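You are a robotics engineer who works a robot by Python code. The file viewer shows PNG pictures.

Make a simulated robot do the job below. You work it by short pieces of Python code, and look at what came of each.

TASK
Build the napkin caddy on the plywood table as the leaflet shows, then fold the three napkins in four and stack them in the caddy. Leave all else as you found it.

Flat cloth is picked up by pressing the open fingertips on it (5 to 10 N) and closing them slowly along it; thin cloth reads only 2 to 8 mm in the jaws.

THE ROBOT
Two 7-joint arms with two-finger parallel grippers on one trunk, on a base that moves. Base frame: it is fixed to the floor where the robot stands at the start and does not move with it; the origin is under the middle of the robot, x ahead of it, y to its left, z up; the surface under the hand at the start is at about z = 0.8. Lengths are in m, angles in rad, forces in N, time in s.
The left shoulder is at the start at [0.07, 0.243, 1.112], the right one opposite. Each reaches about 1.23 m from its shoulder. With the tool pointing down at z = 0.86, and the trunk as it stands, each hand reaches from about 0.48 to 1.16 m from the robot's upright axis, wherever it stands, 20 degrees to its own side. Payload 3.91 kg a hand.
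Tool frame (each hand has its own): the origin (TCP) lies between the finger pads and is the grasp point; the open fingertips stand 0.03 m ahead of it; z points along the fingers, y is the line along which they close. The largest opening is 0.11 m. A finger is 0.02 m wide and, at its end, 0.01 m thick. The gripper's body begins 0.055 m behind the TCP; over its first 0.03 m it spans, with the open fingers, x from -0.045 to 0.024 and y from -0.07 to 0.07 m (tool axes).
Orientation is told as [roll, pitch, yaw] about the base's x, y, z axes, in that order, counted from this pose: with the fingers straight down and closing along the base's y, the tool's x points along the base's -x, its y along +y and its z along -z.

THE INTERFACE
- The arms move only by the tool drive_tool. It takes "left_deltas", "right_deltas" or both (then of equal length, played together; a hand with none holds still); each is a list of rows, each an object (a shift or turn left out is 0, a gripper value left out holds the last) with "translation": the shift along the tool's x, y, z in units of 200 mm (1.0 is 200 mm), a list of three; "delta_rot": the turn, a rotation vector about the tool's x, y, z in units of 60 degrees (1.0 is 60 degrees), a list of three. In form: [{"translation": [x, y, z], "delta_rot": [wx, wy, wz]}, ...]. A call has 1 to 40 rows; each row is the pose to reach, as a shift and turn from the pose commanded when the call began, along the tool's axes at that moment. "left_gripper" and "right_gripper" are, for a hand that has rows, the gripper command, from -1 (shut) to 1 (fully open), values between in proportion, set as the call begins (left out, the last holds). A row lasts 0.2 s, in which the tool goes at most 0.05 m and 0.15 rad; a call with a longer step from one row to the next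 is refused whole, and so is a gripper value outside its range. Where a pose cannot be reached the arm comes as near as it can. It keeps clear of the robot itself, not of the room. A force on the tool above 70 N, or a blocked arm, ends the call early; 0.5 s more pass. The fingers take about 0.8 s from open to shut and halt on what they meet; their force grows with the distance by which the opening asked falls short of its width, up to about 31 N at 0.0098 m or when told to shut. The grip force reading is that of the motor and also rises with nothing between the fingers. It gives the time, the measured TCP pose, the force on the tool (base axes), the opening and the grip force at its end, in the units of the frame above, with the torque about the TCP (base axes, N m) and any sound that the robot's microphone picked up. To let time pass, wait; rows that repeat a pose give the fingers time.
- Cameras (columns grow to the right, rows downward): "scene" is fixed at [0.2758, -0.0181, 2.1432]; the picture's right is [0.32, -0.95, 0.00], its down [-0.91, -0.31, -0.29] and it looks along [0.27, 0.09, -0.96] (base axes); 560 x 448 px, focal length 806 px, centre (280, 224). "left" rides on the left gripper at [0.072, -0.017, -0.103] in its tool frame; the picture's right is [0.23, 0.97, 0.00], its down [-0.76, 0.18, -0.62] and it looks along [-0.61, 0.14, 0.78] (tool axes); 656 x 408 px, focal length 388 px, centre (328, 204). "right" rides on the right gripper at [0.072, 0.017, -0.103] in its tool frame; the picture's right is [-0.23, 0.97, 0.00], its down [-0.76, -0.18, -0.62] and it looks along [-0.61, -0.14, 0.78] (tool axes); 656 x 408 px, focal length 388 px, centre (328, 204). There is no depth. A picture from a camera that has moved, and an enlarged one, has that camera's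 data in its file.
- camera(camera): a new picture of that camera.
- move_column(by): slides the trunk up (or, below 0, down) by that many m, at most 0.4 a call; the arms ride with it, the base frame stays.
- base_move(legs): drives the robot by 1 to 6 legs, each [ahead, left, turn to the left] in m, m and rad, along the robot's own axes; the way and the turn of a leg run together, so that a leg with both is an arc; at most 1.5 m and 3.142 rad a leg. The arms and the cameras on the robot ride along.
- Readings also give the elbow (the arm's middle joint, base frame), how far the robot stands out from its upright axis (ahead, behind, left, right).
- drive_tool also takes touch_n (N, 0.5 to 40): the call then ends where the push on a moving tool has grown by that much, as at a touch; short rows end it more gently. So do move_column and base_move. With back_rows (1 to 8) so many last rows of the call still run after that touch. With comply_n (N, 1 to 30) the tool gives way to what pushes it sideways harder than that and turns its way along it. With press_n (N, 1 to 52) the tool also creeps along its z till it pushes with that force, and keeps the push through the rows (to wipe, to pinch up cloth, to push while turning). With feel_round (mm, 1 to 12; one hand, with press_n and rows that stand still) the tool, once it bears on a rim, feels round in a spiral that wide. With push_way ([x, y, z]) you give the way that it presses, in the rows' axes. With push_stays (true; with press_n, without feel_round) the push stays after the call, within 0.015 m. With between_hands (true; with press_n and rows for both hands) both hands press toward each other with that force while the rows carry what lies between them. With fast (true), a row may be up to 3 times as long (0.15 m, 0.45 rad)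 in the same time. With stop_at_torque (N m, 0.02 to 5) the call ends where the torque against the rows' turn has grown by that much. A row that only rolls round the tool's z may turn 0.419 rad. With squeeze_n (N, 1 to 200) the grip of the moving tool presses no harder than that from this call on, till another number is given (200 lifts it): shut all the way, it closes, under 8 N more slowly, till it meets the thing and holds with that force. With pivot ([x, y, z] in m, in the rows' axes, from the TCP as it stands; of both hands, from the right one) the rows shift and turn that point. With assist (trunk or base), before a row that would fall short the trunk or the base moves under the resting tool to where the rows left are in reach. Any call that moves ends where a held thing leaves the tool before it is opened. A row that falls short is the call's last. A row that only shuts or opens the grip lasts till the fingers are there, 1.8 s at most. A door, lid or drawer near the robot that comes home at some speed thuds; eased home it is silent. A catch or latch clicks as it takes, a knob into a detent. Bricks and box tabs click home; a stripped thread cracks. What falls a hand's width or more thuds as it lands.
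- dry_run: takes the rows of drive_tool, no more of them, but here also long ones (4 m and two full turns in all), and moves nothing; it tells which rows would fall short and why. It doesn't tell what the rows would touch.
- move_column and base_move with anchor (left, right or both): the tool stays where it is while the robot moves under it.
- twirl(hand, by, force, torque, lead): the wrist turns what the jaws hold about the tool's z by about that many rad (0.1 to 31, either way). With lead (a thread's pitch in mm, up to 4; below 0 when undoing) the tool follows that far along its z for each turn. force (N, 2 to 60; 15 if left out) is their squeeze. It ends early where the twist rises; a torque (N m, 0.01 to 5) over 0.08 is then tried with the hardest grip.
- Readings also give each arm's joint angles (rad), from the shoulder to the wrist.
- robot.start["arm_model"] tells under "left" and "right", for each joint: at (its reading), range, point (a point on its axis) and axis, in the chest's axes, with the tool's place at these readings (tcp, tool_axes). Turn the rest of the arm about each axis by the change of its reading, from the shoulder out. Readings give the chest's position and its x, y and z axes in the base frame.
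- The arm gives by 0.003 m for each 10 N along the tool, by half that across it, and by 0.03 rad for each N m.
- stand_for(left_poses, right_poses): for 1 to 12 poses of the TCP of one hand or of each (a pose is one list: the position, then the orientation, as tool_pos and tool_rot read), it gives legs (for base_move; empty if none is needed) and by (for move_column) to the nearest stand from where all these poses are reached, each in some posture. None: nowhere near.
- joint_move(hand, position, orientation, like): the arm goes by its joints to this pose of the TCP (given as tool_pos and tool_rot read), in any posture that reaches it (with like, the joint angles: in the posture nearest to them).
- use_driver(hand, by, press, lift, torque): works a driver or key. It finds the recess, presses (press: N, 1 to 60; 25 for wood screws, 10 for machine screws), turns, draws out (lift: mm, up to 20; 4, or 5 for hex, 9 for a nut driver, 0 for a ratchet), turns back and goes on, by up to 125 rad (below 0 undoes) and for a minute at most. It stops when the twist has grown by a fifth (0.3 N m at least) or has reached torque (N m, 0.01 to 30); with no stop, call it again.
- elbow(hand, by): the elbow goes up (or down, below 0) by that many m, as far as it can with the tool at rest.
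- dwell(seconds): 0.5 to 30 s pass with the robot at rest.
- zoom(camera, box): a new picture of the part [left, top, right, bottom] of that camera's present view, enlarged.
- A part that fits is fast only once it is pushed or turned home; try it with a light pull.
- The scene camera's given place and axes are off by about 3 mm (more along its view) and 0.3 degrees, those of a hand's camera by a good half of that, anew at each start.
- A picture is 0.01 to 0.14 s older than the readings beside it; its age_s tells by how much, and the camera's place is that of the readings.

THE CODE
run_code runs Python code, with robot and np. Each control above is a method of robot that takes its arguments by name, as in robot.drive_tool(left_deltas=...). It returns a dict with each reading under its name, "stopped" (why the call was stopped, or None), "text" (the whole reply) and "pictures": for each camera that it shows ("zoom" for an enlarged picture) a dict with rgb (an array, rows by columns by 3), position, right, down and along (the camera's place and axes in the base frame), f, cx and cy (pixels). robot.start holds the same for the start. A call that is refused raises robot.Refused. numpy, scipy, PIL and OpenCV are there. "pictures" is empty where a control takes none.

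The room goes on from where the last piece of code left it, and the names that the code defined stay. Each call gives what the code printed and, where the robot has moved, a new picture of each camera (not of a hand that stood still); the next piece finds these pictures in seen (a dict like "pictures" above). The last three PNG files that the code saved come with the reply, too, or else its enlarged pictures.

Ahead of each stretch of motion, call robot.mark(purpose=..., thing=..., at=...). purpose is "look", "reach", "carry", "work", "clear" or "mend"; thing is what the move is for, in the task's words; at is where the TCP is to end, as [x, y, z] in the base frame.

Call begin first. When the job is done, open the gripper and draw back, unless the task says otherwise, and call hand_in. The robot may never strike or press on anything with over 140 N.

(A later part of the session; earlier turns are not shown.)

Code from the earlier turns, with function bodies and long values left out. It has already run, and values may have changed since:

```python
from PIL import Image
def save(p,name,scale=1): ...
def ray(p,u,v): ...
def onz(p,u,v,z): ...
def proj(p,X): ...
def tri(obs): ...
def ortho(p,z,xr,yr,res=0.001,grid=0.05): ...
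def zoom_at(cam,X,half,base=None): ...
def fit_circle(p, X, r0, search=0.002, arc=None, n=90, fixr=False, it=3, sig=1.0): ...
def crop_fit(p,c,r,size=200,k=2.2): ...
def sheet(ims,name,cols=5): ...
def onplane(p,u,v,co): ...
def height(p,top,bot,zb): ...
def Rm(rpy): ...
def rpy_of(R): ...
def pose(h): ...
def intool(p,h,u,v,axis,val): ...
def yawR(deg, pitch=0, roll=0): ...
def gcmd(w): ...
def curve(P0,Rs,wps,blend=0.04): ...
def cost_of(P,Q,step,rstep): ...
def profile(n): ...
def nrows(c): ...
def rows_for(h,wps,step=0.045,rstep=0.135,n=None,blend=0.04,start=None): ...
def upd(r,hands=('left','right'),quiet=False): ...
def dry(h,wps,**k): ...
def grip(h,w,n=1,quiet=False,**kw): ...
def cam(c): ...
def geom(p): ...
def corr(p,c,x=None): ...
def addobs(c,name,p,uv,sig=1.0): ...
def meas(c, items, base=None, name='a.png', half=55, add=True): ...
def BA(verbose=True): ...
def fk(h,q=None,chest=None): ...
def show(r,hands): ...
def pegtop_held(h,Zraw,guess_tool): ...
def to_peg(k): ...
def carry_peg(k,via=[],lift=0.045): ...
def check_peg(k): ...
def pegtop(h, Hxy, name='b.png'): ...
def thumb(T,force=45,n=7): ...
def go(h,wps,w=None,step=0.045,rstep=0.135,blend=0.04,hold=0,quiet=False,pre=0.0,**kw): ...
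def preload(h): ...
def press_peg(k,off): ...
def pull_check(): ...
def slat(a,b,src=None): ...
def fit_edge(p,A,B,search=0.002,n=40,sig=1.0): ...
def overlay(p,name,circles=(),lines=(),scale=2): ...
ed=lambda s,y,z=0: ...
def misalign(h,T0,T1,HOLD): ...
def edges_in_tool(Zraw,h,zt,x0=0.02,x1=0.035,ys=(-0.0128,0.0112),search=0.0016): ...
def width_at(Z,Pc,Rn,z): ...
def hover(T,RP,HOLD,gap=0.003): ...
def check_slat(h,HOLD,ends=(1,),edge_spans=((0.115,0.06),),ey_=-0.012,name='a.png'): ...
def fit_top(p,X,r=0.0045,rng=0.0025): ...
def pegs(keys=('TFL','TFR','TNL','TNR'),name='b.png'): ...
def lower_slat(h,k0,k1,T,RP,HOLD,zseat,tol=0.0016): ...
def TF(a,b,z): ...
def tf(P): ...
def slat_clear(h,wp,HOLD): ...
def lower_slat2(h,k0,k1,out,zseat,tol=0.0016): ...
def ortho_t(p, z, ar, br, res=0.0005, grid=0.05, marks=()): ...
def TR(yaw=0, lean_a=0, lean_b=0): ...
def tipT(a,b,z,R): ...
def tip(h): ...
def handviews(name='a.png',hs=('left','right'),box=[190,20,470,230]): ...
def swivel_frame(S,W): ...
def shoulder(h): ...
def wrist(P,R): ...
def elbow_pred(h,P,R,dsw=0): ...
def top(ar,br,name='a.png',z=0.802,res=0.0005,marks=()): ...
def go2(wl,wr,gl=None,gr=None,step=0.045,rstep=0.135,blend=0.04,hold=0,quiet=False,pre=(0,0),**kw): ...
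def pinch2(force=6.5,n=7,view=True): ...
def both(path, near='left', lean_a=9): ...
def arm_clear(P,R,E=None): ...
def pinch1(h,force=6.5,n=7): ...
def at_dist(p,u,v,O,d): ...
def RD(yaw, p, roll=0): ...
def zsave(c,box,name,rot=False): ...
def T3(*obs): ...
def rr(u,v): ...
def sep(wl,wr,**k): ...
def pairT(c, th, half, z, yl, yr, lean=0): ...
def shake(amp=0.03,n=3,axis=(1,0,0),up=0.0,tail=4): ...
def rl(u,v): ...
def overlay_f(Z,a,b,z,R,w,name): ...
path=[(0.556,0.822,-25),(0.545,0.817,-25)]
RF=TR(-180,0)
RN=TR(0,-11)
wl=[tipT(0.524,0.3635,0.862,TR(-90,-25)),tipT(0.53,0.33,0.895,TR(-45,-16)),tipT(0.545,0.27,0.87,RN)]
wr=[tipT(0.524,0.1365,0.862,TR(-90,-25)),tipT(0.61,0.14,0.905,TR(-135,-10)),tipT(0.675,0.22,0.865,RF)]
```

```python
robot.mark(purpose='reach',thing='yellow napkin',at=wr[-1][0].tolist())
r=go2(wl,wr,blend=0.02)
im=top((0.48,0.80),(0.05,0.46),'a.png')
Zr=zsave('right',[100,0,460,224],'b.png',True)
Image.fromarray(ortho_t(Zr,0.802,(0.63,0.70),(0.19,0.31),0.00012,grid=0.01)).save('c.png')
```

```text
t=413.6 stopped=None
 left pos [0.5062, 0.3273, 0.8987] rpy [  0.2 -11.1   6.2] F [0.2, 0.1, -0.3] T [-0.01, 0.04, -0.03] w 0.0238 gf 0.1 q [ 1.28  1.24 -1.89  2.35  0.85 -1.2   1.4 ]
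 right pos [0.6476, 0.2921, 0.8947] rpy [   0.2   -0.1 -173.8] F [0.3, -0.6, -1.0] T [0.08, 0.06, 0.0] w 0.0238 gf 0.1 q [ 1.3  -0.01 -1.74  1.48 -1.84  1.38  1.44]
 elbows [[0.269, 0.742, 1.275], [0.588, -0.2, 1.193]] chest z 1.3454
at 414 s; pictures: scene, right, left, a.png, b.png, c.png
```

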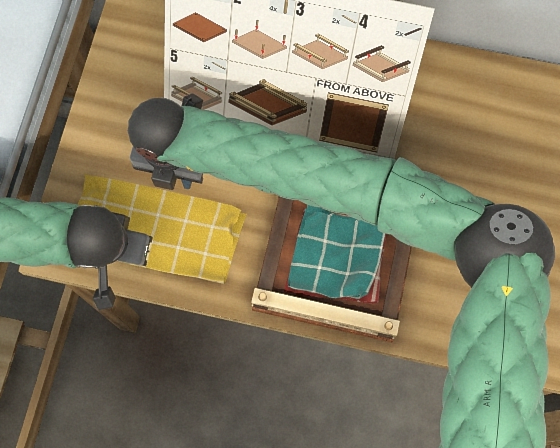

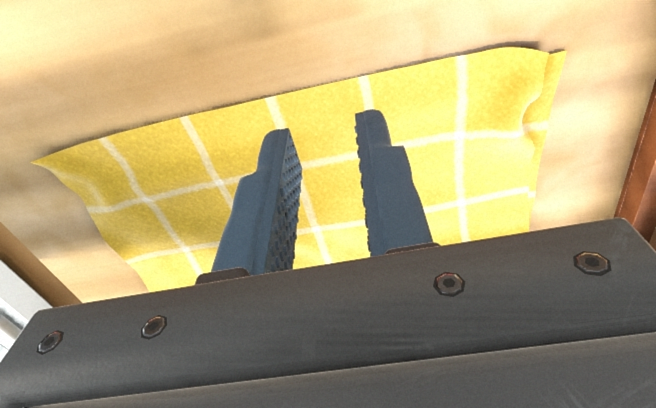

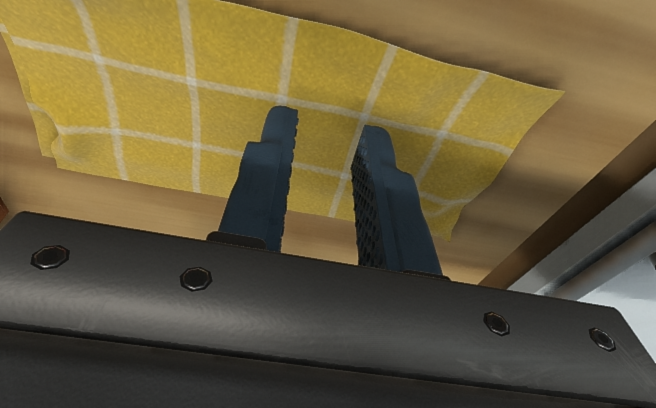

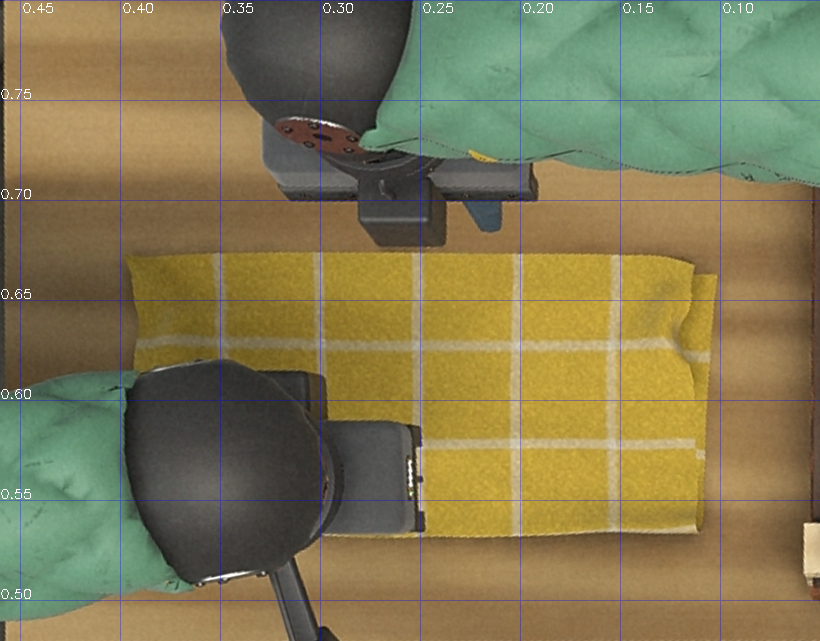

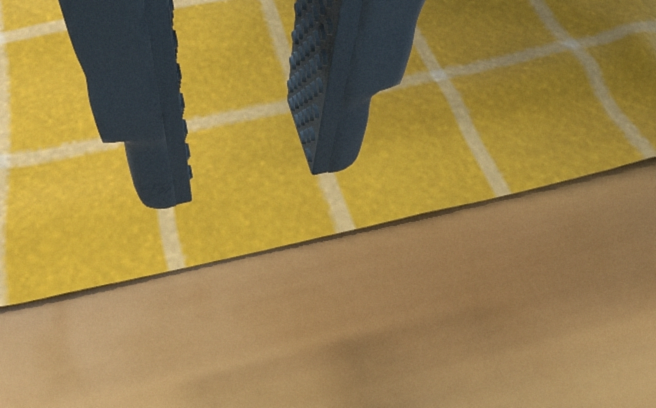

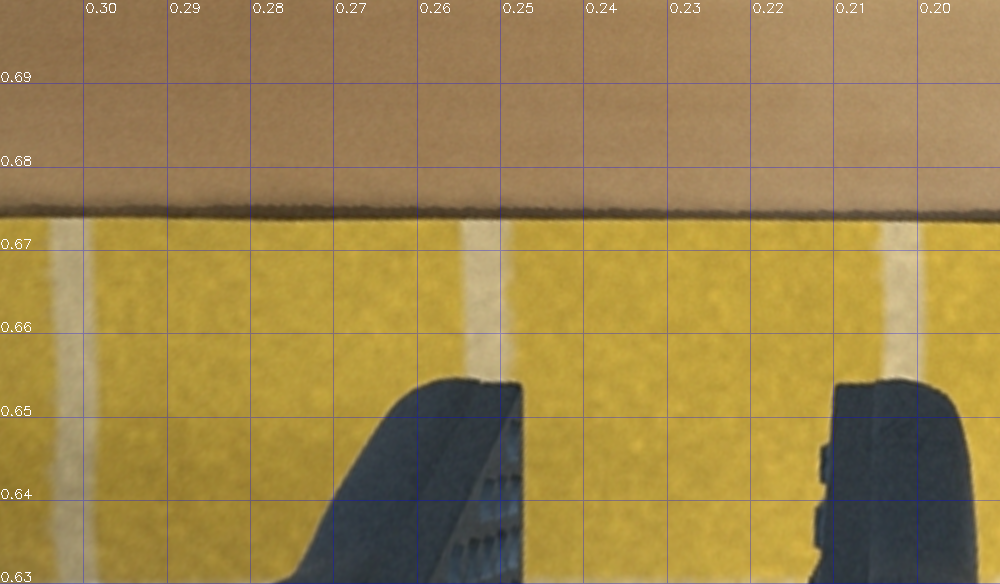

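```python
wl=[tipT(0.547,0.252,0.835,RN),tipT(0.547,0.252,0.812,RN)]
wr=[tipT(0.646,0.2505,0.835,RF),tipT(0.646,0.2505,0.809,RF)]
go2(wl,wr,dry=True,step=0.025,blend=0.02)
robot.mark(purpose='reach',thing='yellow napkin',at=wr[-1][0].tolist())
r=go2(wl,wr,gl=0.038,gr=0.038,step=0.025,blend=0.02)
print(tip('left'),tip('right'))
```

```text
every row is in reach
t=415.5 stopped=None
 left pos [0.5102, 0.3094, 0.8422] rpy [  0.1 -11.1   6.3] F [0.0, 0.1, -0.4] T [-0.01, 0.01, -0.02] w 0.0378 gf 0.1 q [ 1.22  1.15 -1.93  2.27  0.76 -1.15  1.46]
 right pos [0.6151, 0.3193, 0.8393] rpy [  -0.2    0.2 -173.8] F [0.1, -0.3, -0.8] T [0.03, 0.04, 0.01] w 0.0378 gf 0.1 q [ 1.23 -0.06 -1.78  1.44 -1.9   1.34  1.47]
 elbows [[0.3011, 0.723, 1.247], [0.574, -0.171, 1.159]] chest z 1.3455
[0.5467 0.2519 0.8128] [0.6464 0.2503 0.8093]
at 416 s; pictures: scene, right, left
```

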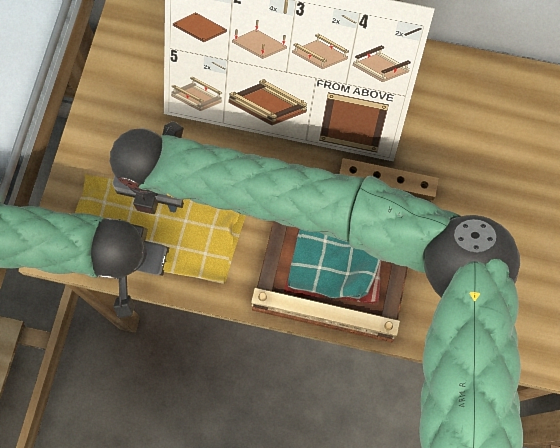

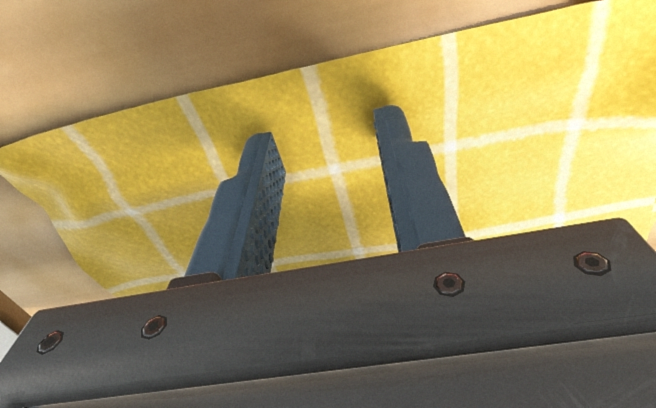

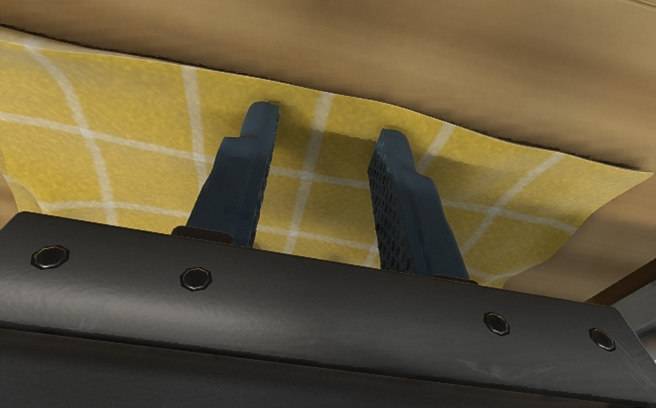

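```python
robot.mark(purpose='work',thing='yellow napkin',at=tipT(0.646,0.2505,0.801,RF)[0].tolist())
pinch2(force=7.5,n=7,view=False)
Zr=zsave('right',[210,20,450,170],'a.png',True)
Zl=zsave('left',[210,40,450,190],'b.png')
im=top((0.48,0.80),(0.05,0.46),'c.png')
```

```text
pressed [0.5485 0.2518 0.8033] [0.6463 0.2505 0.8015] [-2.1, 0.9, 9.5] [-0.8, -1.3, 8.7]
t=419.4 stopped=None
 left pos [0.5128, 0.3101, 0.8328] rpy [ -0.2 -10.9   6.3] F [-0.1, -0.9, 5.1] T [-0.04, 0.07, -0.01] w 0.0024 gf 31.1 q [ 1.2   1.15 -1.92  2.25  0.76 -1.13  1.46]
 right pos [0.6146, 0.3204, 0.8315] rpy [  -0.2    0.2 -173.8] F [1.2, 0.8, 8.7] T [0.07, 0.0, 0.01] w 0.0018 gf 30.8 q [ 1.22 -0.07 -1.79  1.42 -1.91  1.33  1.47]
 extra {'left_mean force': [-0.48, -0.54, 7.49], 'right_mean force': [1.34, 1.0, 7.81]}
 elbows [[0.302, 0.721, 1.242], [0.572, -0.168, 1.155]] chest z 1.3456
at 419 s; pictures: scene, right, left, a.png, b.png, c.png
```

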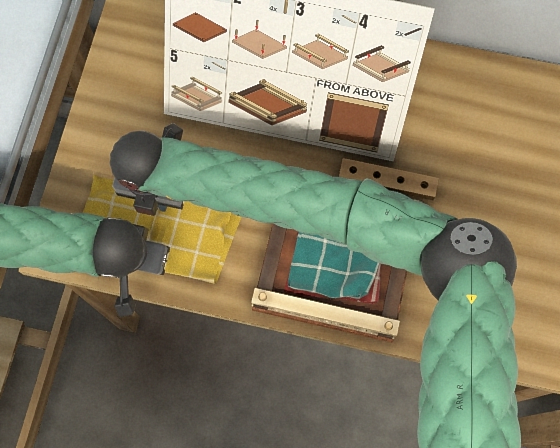

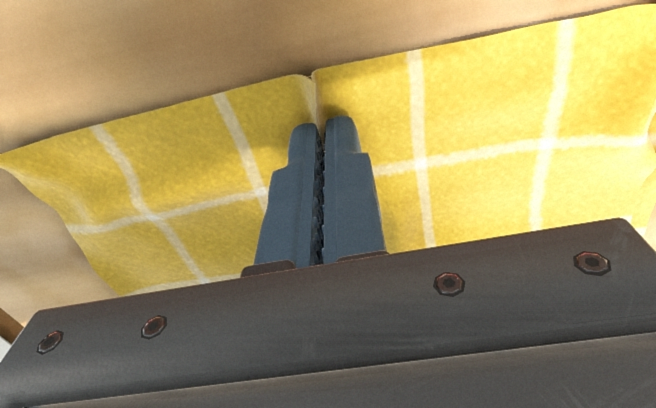

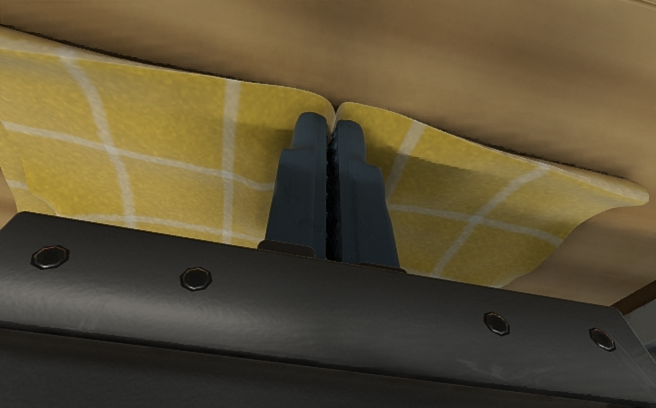

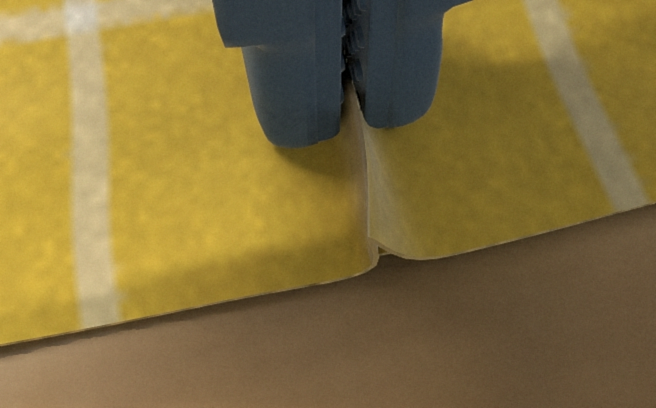

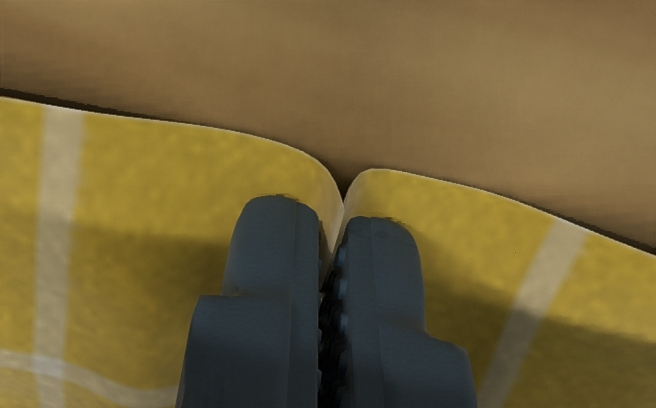

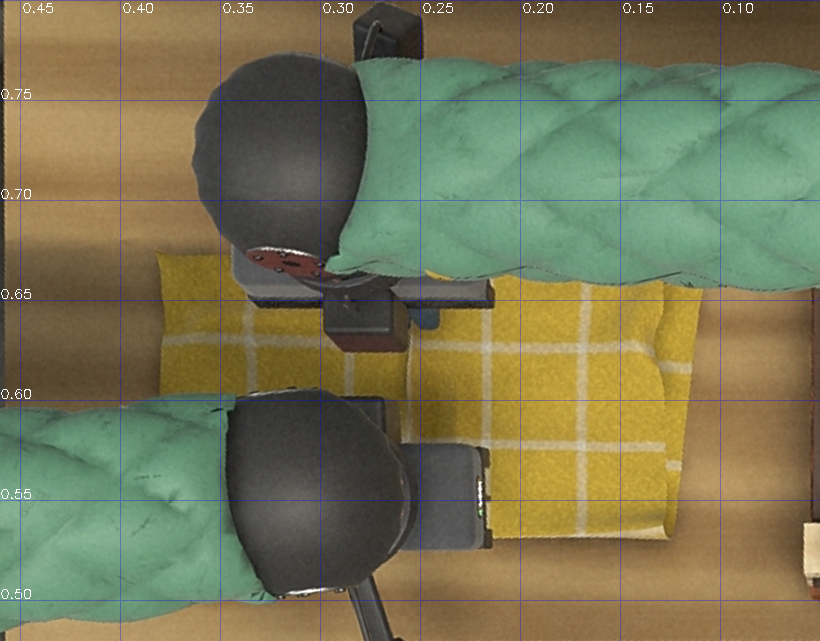

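```python
tl,tr=tip('left'),tip('right')
wl=[tipT(tl[0],tl[1],tl[2]+0.025,RN)];wr=[tipT(tr[0],tr[1],tr[2]+0.025,RF)]
robot.mark(purpose='work',thing='yellow napkin',at=wr[-1][0].tolist())
r=go2(wl,wr,step=0.015,pre=(preload('left'),preload('right')))
Zr=zsave('right',[210,10,450,160],'a.png',True)
im=top((0.48,0.80),(0.05,0.46),'c.png')
```

```text
t=420.5 stopped=None
 left pos [0.5125, 0.3093, 0.8572] rpy [  0.3 -11.2   6.3] F [0.2, 0.0, -0.4] T [0.0, 0.02, -0.03] w 0.0024 gf 31.0 q [ 1.22  1.16 -1.9   2.29  0.78 -1.18  1.45]
 right pos [0.6154, 0.3191, 0.8569] rpy [   0.1   -0.5 -173.8] F [0.4, -0.1, -1.0] T [0.01, 0.09, 0.0] w 0.0018 gf 31.3 q [ 1.25 -0.06 -1.77  1.45 -1.88  1.36  1.47]
 elbows [[0.297, 0.725, 1.25], [0.577, -0.172, 1.167]] chest z 1.3454
at 421 s; pictures: scene, right, left, a.png, c.png
```

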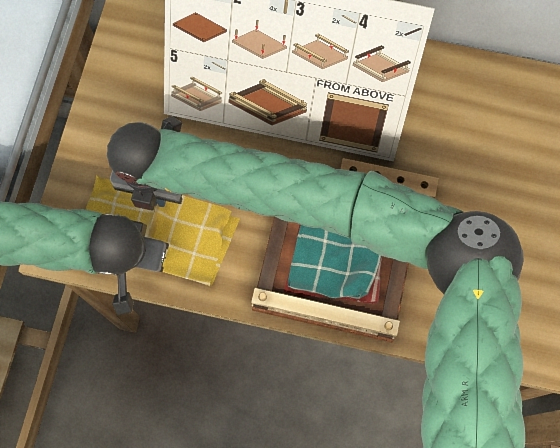

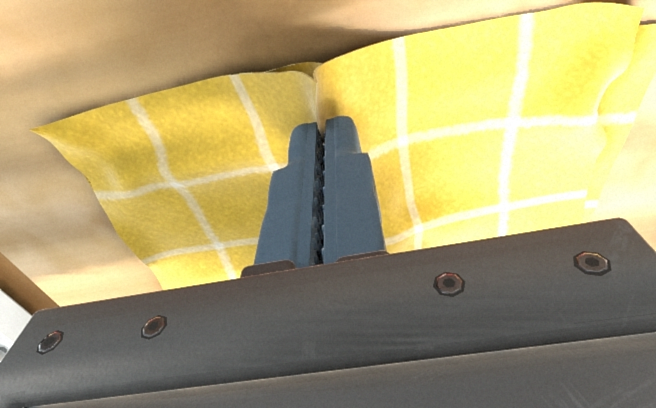

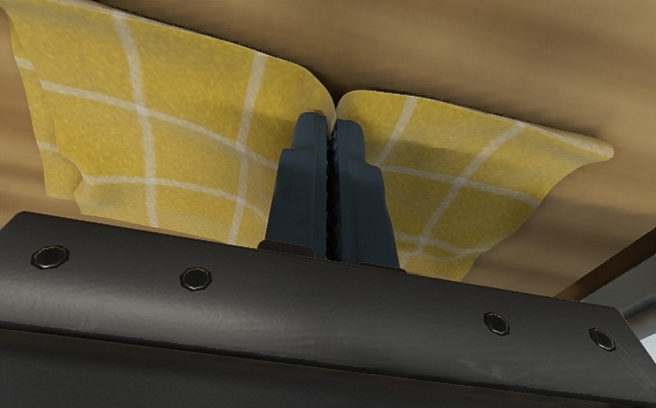

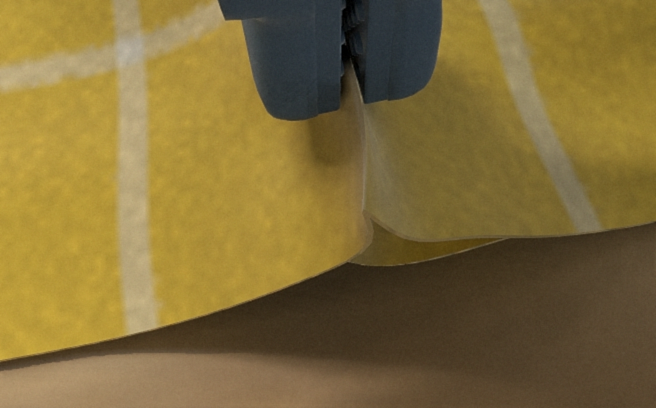

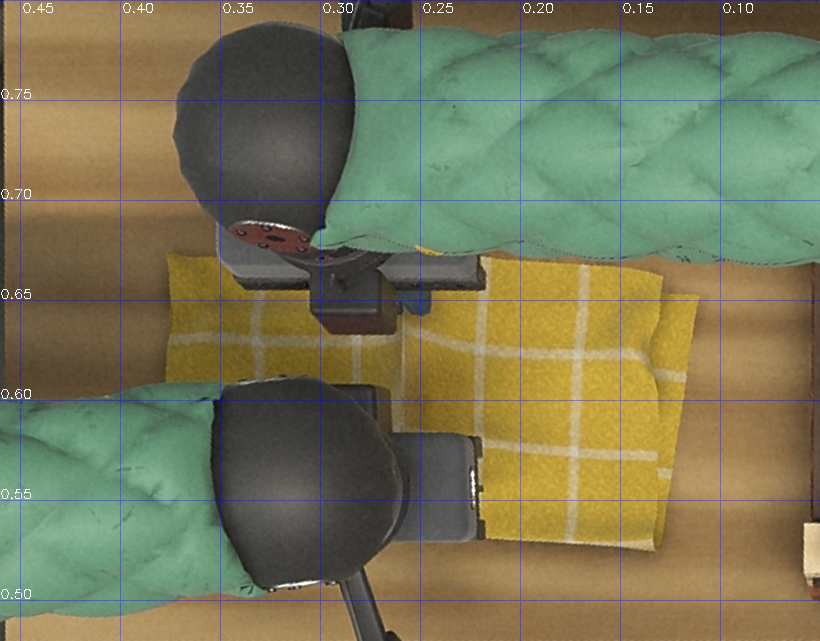

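```python
for uv in [(350,263),(395,266),(450,255),(505,239)]:
    print(uv,[np.round(tf(onz(Zr,656-uv[0],408-uv[1],z)),4)[:2] for z in (0.802,0.808,0.815)])
print(tip('left'),tip('right'))
RF=TR(-180,13)
wl=[tipT(0.5485,0.2518,0.815,RN),tipT(0.5485,0.2518,0.806,RN)]
wr=[tipT(0.634,0.2505,0.835,TR(-180,8)),tipT(0.622,0.2505,0.825,RF),tipT(0.621,0.2505,0.807,RF)]
go2(wl,wr,dry=True,step=0.015,blend=0.008)
```

```text
(350, 263) [array([0.6674, 0.2481]), array([0.6694, 0.2475]), array([0.6717, 0.2469])]
(395, 266) [array([0.6694, 0.2545]), array([0.6713, 0.2537]), array([0.6735, 0.2527])]
(450, 255) [array([0.6697, 0.2629]), array([0.6716, 0.2618]), array([0.6738, 0.2605])]
(505, 239) [array([0.6693, 0.2717]), array([0.6712, 0.2702]), array([0.6735, 0.2685])]
[0.549  0.2516 0.8278] [0.6463 0.2499 0.8269]
every row is in reach
at 421 s; pictures: scene
```

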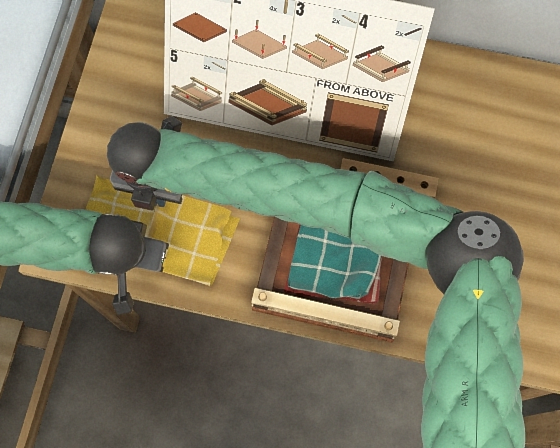

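```python
wl=[tipT(0.5485,0.2518,0.815,RN),tipT(0.5485,0.2518,0.806,RN)]
wr=[tipT(0.636,0.2505,0.832,TR(-180,8)),tipT(0.628,0.2505,0.822,RF),tipT(0.628,0.2505,0.808,RF)]
robot.mark(purpose='mend',thing='yellow napkin',at=wr[-1][0].tolist())
r=go2(wl,wr,step=0.015,blend=0.008)
Zr=zsave('right',[170,10,490,210],'a.png',True)
Image.fromarray(ortho_t(Zr,0.802,(0.62,0.69),(0.19,0.31),0.00012,grid=0.01)).save('b.png')
im=top((0.48,0.80),(0.05,0.46),'c.png')
```

```text
t=422.0 stopped=None
 left pos [0.5122, 0.3099, 0.8356] rpy [ -0.2 -11.2   6.4] F [-0.2, 0.3, -0.2] T [-0.03, 0.0, -0.01] w 0.0024 gf 30.8 q [ 1.19  1.15 -1.9   2.26  0.76 -1.14  1.46]
 right pos [0.603, 0.3187, 0.8375] rpy [   0.   -12.8 -173.8] F [0.3, -0.4, -0.7] T [0.06, 0.07, 0.0] w 0.0018 gf 31.3 q [ 1.19 -0.08 -1.73  1.36 -1.71  1.41  1.35]
 elbows [[0.299, 0.722, 1.241], [0.565, -0.165, 1.14]] chest z 1.3455
at 422 s; pictures: scene, right, left, a.png, b.png, c.png
```

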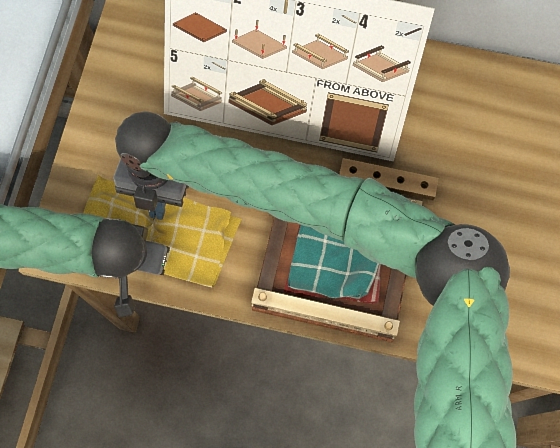

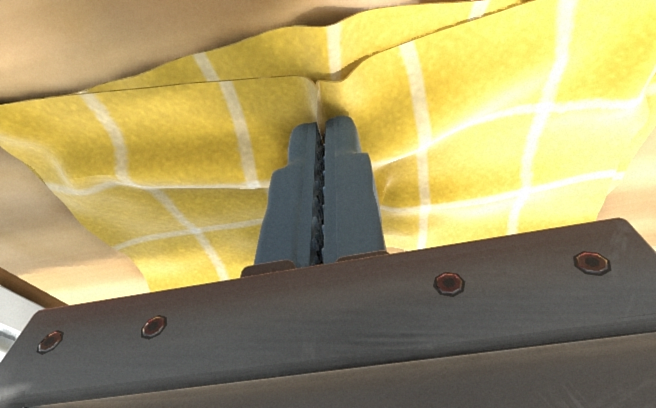

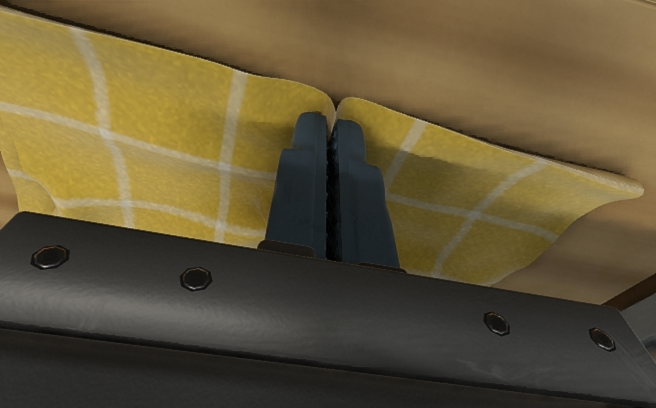

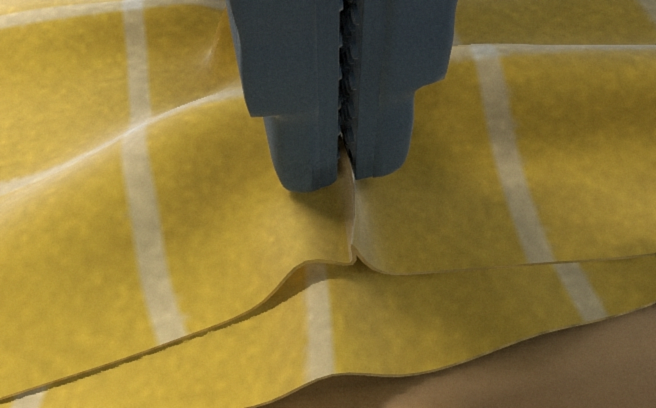

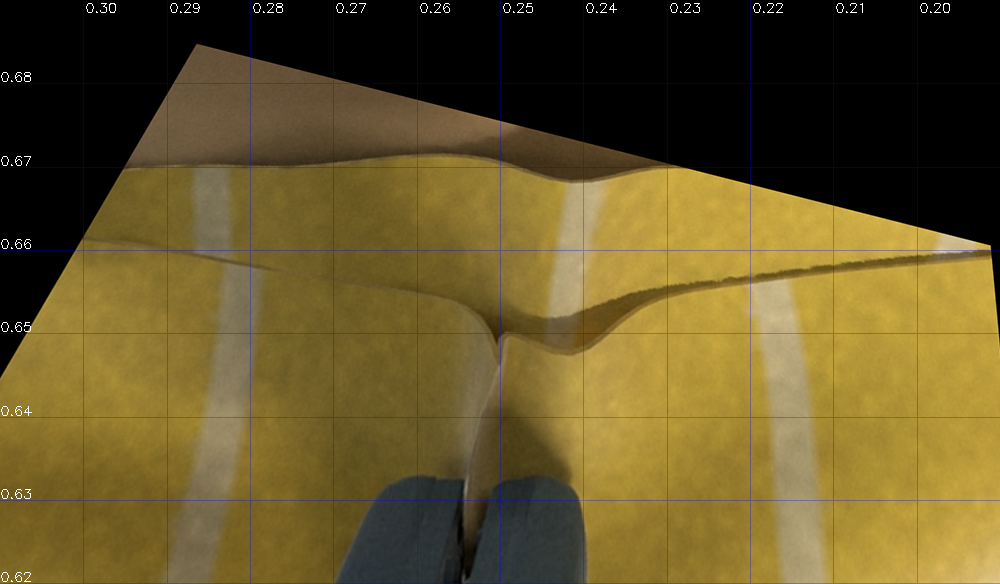

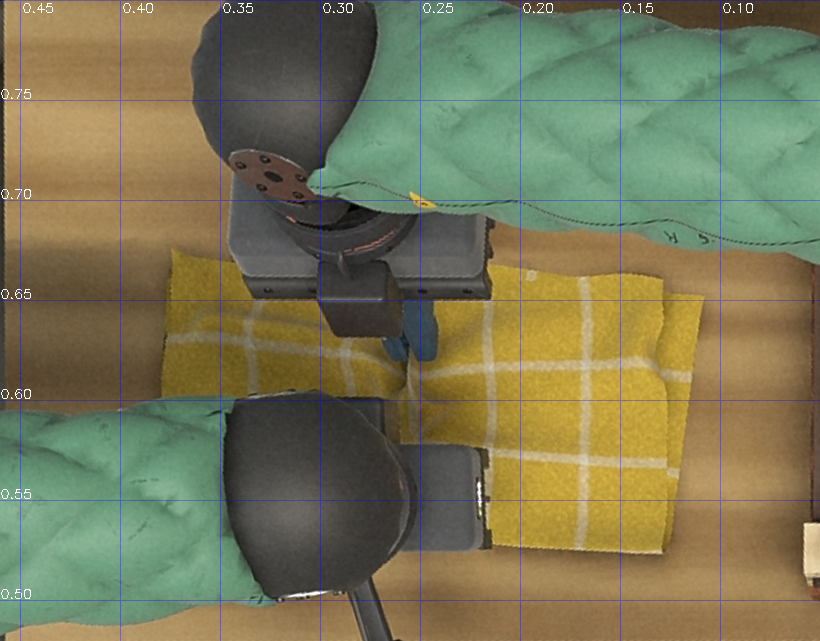

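```python
robot.mark(purpose='mend',thing='yellow napkin',at=tipT(0.655,0.245,0.807,RF)[0].tolist())
r=upd(robot.drive_tool(right_deltas=[{}]*5,press_n=4),['right'])
r=upd(robot.drive_tool(right_deltas=[{}]*4,right_gripper=gcmd(0.038),press_n=4),['right']);print(tip('right'))
t_=tip('right')
r=go('right',[tipT(t_[0]+0.003,t_[1],0.813,RF),tipT(0.656,0.245,0.813,RF),tipT(0.656,0.245,0.809,RF)],step=0.012,blend=0.004,pre=preload('right'))
print(tip('right'))
Zr=zsave('right',[170,10,490,210],'a.png',True)
Image.fromarray(ortho_t(Zr,0.802,(0.62,0.69),(0.19,0.31),0.00012,grid=0.01)).save('b.png')
im=top((0.48,0.80),(0.05,0.46),'c.png')
```

```text
t=423.2 stopped=None
 right pos [0.6022, 0.3185, 0.8337] rpy [  -0.1  -12.6 -173.8] F [0.6, -0.3, 4.6] T [0.13, -0.01, -0.01] w 0.0018 gf 31.1 q [ 1.18 -0.08 -1.73  1.35 -1.72  1.41  1.35]
 extra {'left_mean force': [-0.17, 0.24, -0.37], 'right_mean force': [0.44, -0.6, 1.38]}
 elbows [[0.564, -0.165, 1.138]] chest z 1.3456
t=424.6 stopped=None
 right pos [0.6018, 0.3188, 0.8329] rpy [  -0.1  -12.6 -173.8] F [0.9, 0.6, 4.1] T [0.09, 0.02, 0.01] w 0.0376 gf 0.1 q [ 1.18 -0.08 -1.73  1.35 -1.72  1.41  1.35]
 extra {'left_mean force': [-0.12, 0.22, -0.39], 'right_mean force': [0.63, 0.28, 3.04]}
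 elbows [[0.564, -0.165, 1.138]] chest z 1.3455
[0.6265 0.2512 0.8036]
t=426.1 stopped=None
 right pos [0.6324, 0.3156, 0.8383] rpy [   0.1  -13.1 -173.9] F [0.2, -0.7, -0.8] T [0.11, 0.06, -0.01] w 0.0378 gf 0.0 q [ 1.19 -0.08 -1.72  1.29 -1.69  1.42  1.29]
 elbows [[0.566, -0.162, 1.144]] chest z 1.3455
[0.6563 0.2446 0.8091]
at 426 s; pictures: scene, right, a.png, b.png, c.png
```

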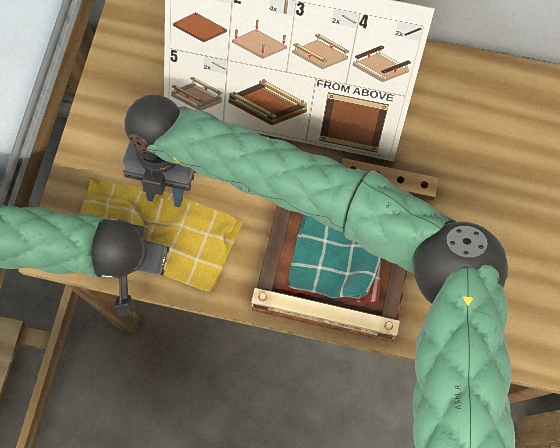

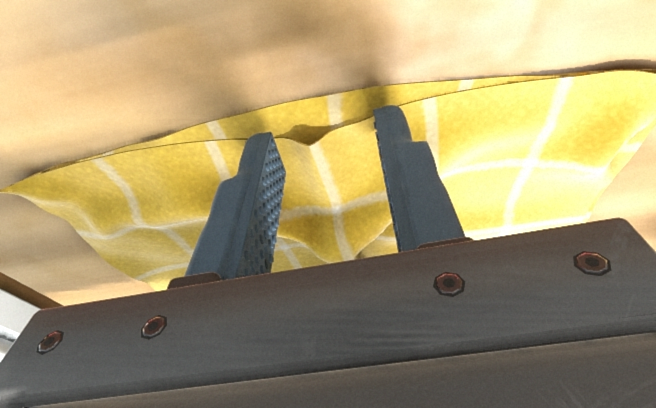

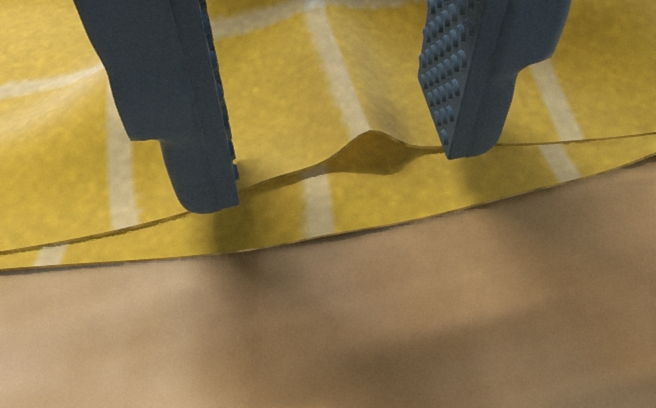

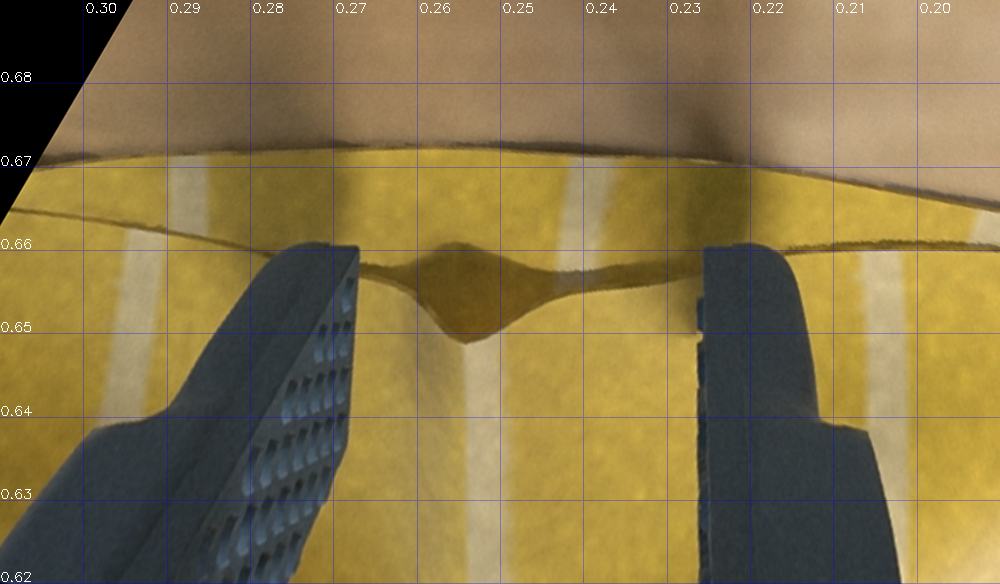

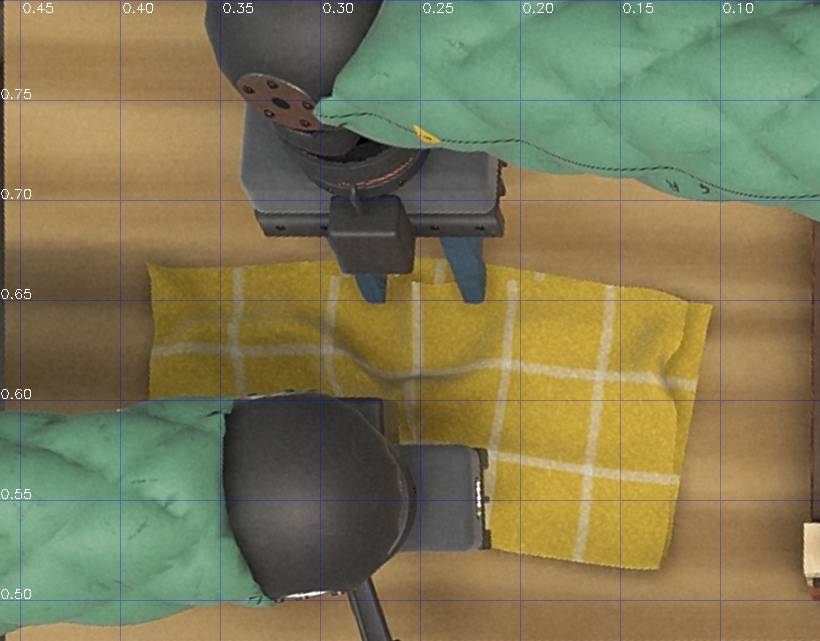

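```python
robot.mark(purpose='work',thing='yellow napkin',at=tipT(0.657,0.2455,0.803,RF)[0].tolist())
go('right',[tipT(0.6577,0.2455,0.8065,RF)],step=0.012,quiet=True)
r=pinch1('right',force=7,n=5)
Zr=zsave('right',[210,40,450,190],'a.png',True)
im=top((0.48,0.80),(0.05,0.46),'c.png')
```

```text
pressed [0.6565 0.2461 0.8034] [0.5, -2.3, 6.8]
t=429.9 stopped=None
 right pos [0.6323, 0.3168, 0.8325] rpy [  -0.1  -12.8 -173.4] F [0.1, -1.1, 9.0] T [0.12, 0.01, -0.02] w 0.0076 gf 23.1 q [ 1.19 -0.09 -1.72  1.28 -1.7   1.41  1.28]
 extra {'left_mean force': [-0.18, 0.28, -0.41], 'right_mean force': [0.14, -1.24, 7.01]}
 elbows [[0.565, -0.16, 1.141]] chest z 1.3456
at 430 s; pictures: scene, right, a.png, c.png
```

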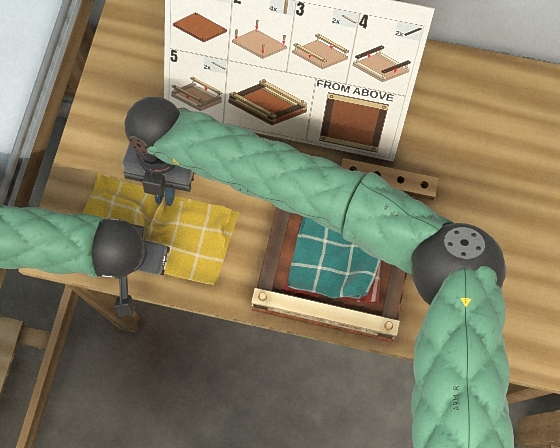

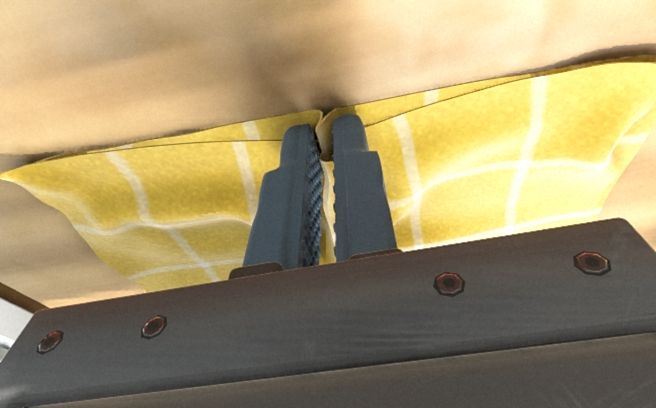

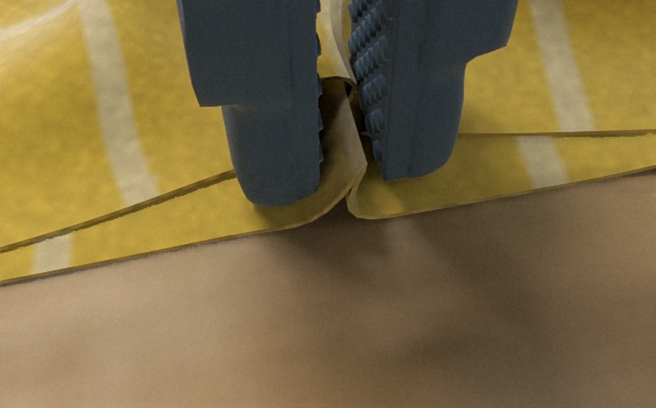

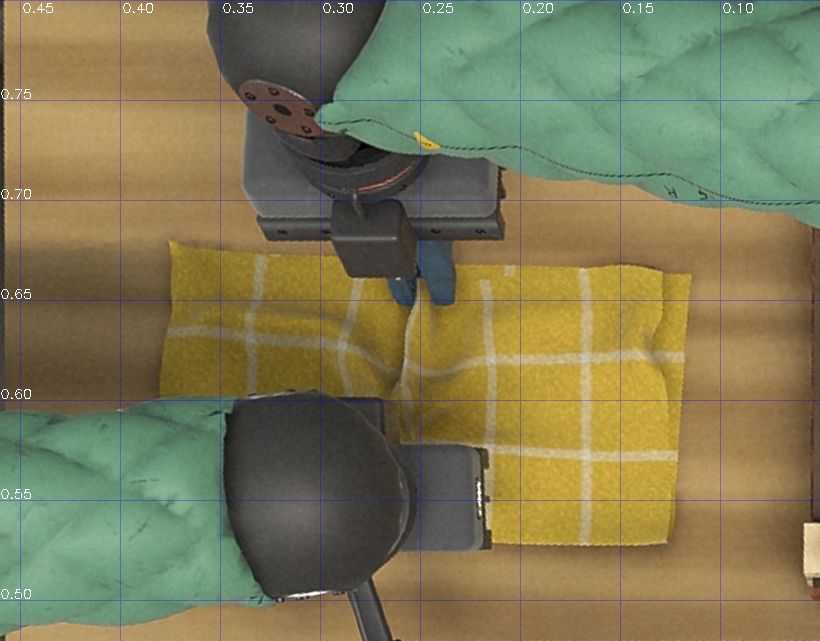

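```python
tl,tr=tip('left'),tip('right');print(tl,tr)
wl=[tipT(tl[0],tl[1],0.829,RN)];wr=[tipT(tr[0],tr[1],0.829,RF)]
robot.mark(purpose='work',thing='yellow napkin',at=wr[-1][0].tolist())
r=go2(wl,wr,step=0.012,pre=(preload('left'),preload('right')))
Zr=zsave('right',[210,20,450,170],'a.png',True)
```

```text
[0.5488 0.2521 0.806 ] [0.6565 0.2459 0.8032]
t=431.0 stopped=None
 left pos [0.5119, 0.3095, 0.8583] rpy [  0.1 -10.5   6.3] F [-0.2, -0.1, -0.6] T [0.03, -0.02, -0.03] w 0.0024 gf 31.1 q [ 1.23  1.17 -1.91  2.29  0.8  -1.17  1.45]
 right pos [0.6317, 0.3169, 0.8586] rpy [   0.1  -13.2 -174. ] F [0.2, -0.6, -0.7] T [0.1, 0.07, -0.01] w 0.0066 gf 24.9 q [ 1.21 -0.08 -1.7   1.32 -1.68  1.44  1.31]
 elbows [[0.298, 0.726, 1.252], [0.571, -0.164, 1.153]] chest z 1.3445
at 431 s; pictures: scene, right, left, a.png
```

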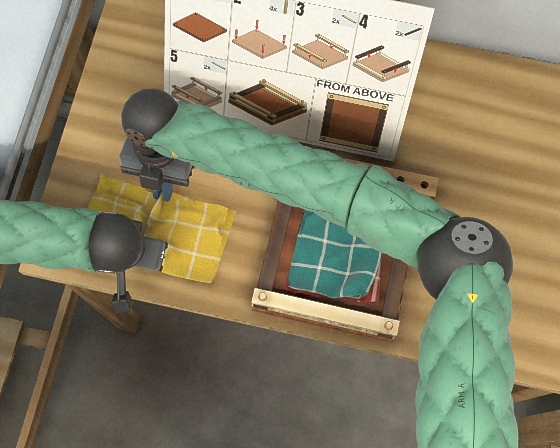

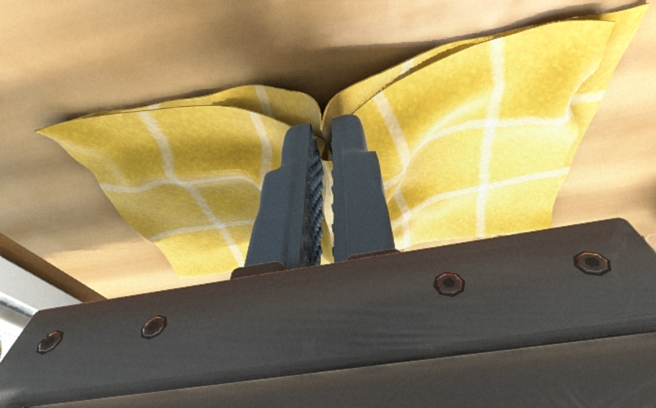

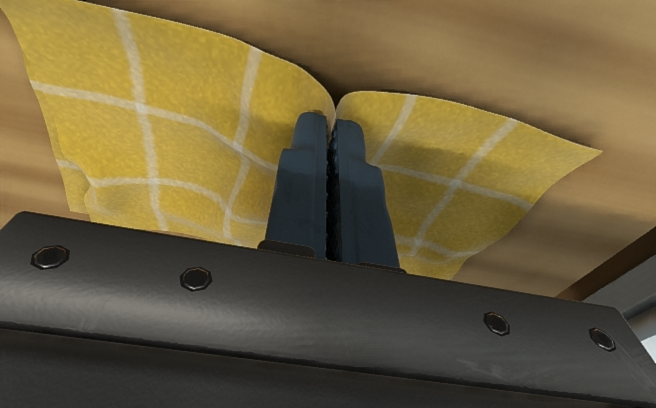

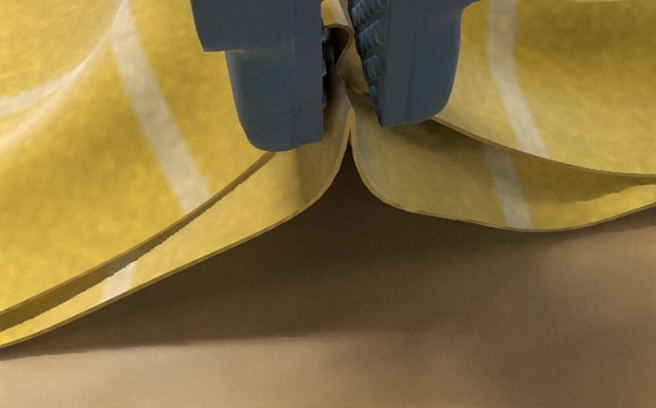

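```python
mid=(tip('left')+tip('right'))/2;DL=tip('left')-mid;DL[2]=0;print(mid,DL)
DL[1]=0.001
wl,wr=both([(mid[0],mid[1],0.88,0),(0.612,0.24,0.935,0),(0.623,0.20,0.95,0)])
robot.mark(purpose='carry',thing='yellow napkin',at=TF(0.568,-0.121,0.875).tolist())
r=go2(wl,wr,step=0.025)
Zr=zsave('right',[180,0,480,187],'a.png')
Zl=zsave('left',[180,0,480,187],'b.png')
wl,wr=both([(0.623,-0.121,0.846,-30)]);print(elbow_pred('right',*wr[-1]),arm_clear(*wr[-1]),elbow_pred('left',*wl[-1]))
```

```text
[0.6019 0.2489 0.8291] [-0.0538  0.0029  0.    ]
t=433.7 stopped=None
 left pos [0.5379, 0.261, 0.9798] rpy [  0.2 -11.    6.3] F [0.3, 0.6, -0.2] T [-0.07, 0.06, -0.05] w 0.0024 gf 30.7 q [ 1.39  1.12 -1.8   2.38  1.02 -1.34  1.47]
 right pos [0.6584, 0.272, 0.979] rpy [   0.2  -13.2 -173.6] F [0.0, -0.5, -0.9] T [0.09, 0.05, -0.01] w 0.0066 gf 25.9 q [ 1.34  0.02 -1.62  1.46 -1.58  1.55  1.33]
 elbows [[0.334, 0.712, 1.288], [0.596, -0.217, 1.218]] chest z 1.3455
[ 0.4596 -0.552   1.1457] 0.046 [0.5936 0.2952 1.2152]
at 434 s; pictures: scene, right, left, a.png, b.png
```

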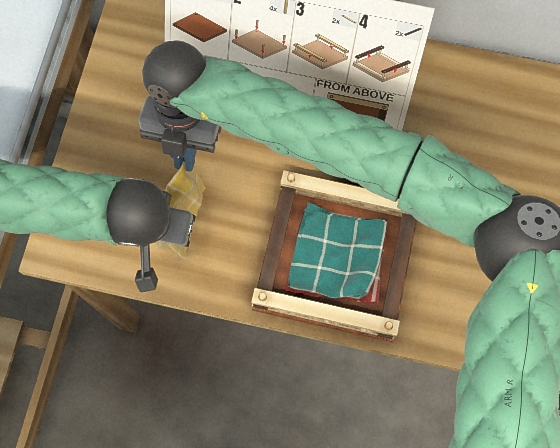

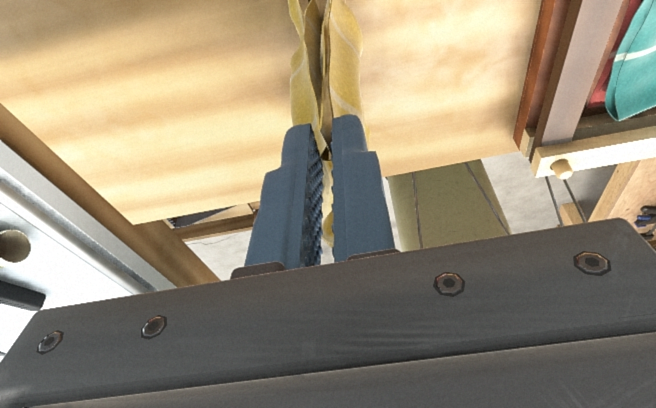

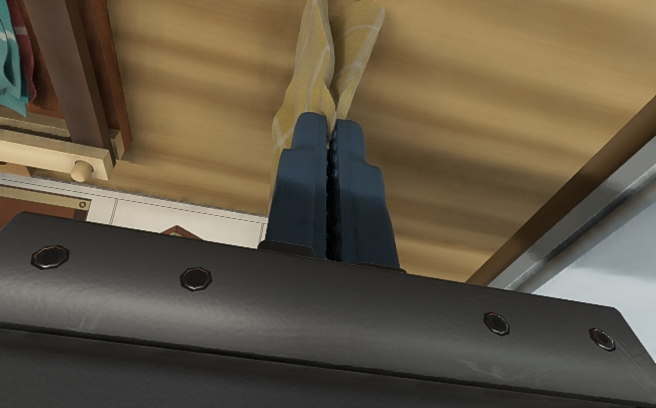

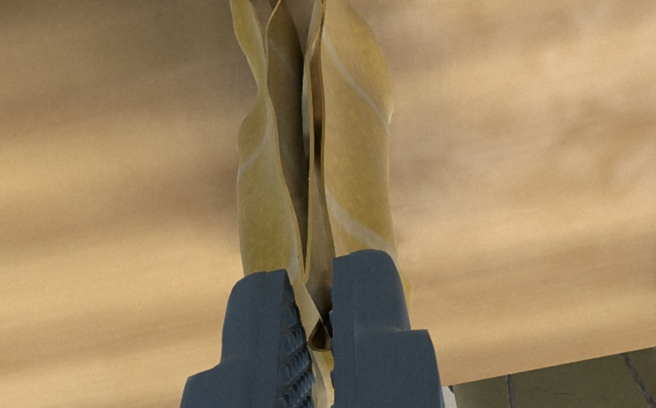

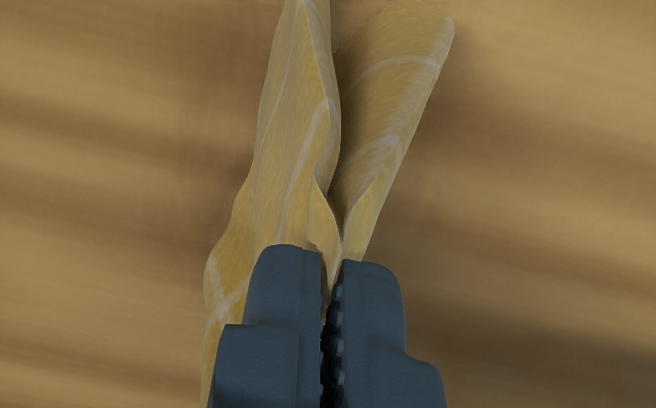

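```python
r=upd(robot.elbow(hand='right',by=0.08),['right'])
A_=0.623
path=[(A_,0.15,0.938,0),(A_,0.10,0.931,0),(A_,0.025,0.936,-4),(A_,-0.04,0.898,-14),(A_,-0.09,0.861,-24),(A_,-0.120,0.848,-30)]
wl,wr=both(path)
go2(wl,wr,dry=True,step=0.022,blend=0.02);print(elbow_pred('right',*wr[-1]),arm_clear(*wr[-1]),tip('left'),tip('right'))
```

```text
t=435.2 stopped=None
 right pos [0.6582, 0.2724, 0.9788] rpy [   0.2  -13.2 -173.6] F [0.1, -0.6, -0.6] T [0.1, 0.06, -0.01] w 0.0066 gf 25.7 q [ 1.5  -0.   -1.81  1.46 -1.4   1.37  1.32]
 elbows [[0.609, -0.205, 1.296]] chest z 1.3443
every row is in reach
[ 0.4983 -0.5456  1.2306] 0.115 [0.5687 0.2009 0.9504] [0.6772 0.1988 0.9496]
at 435 s; pictures: scene
```

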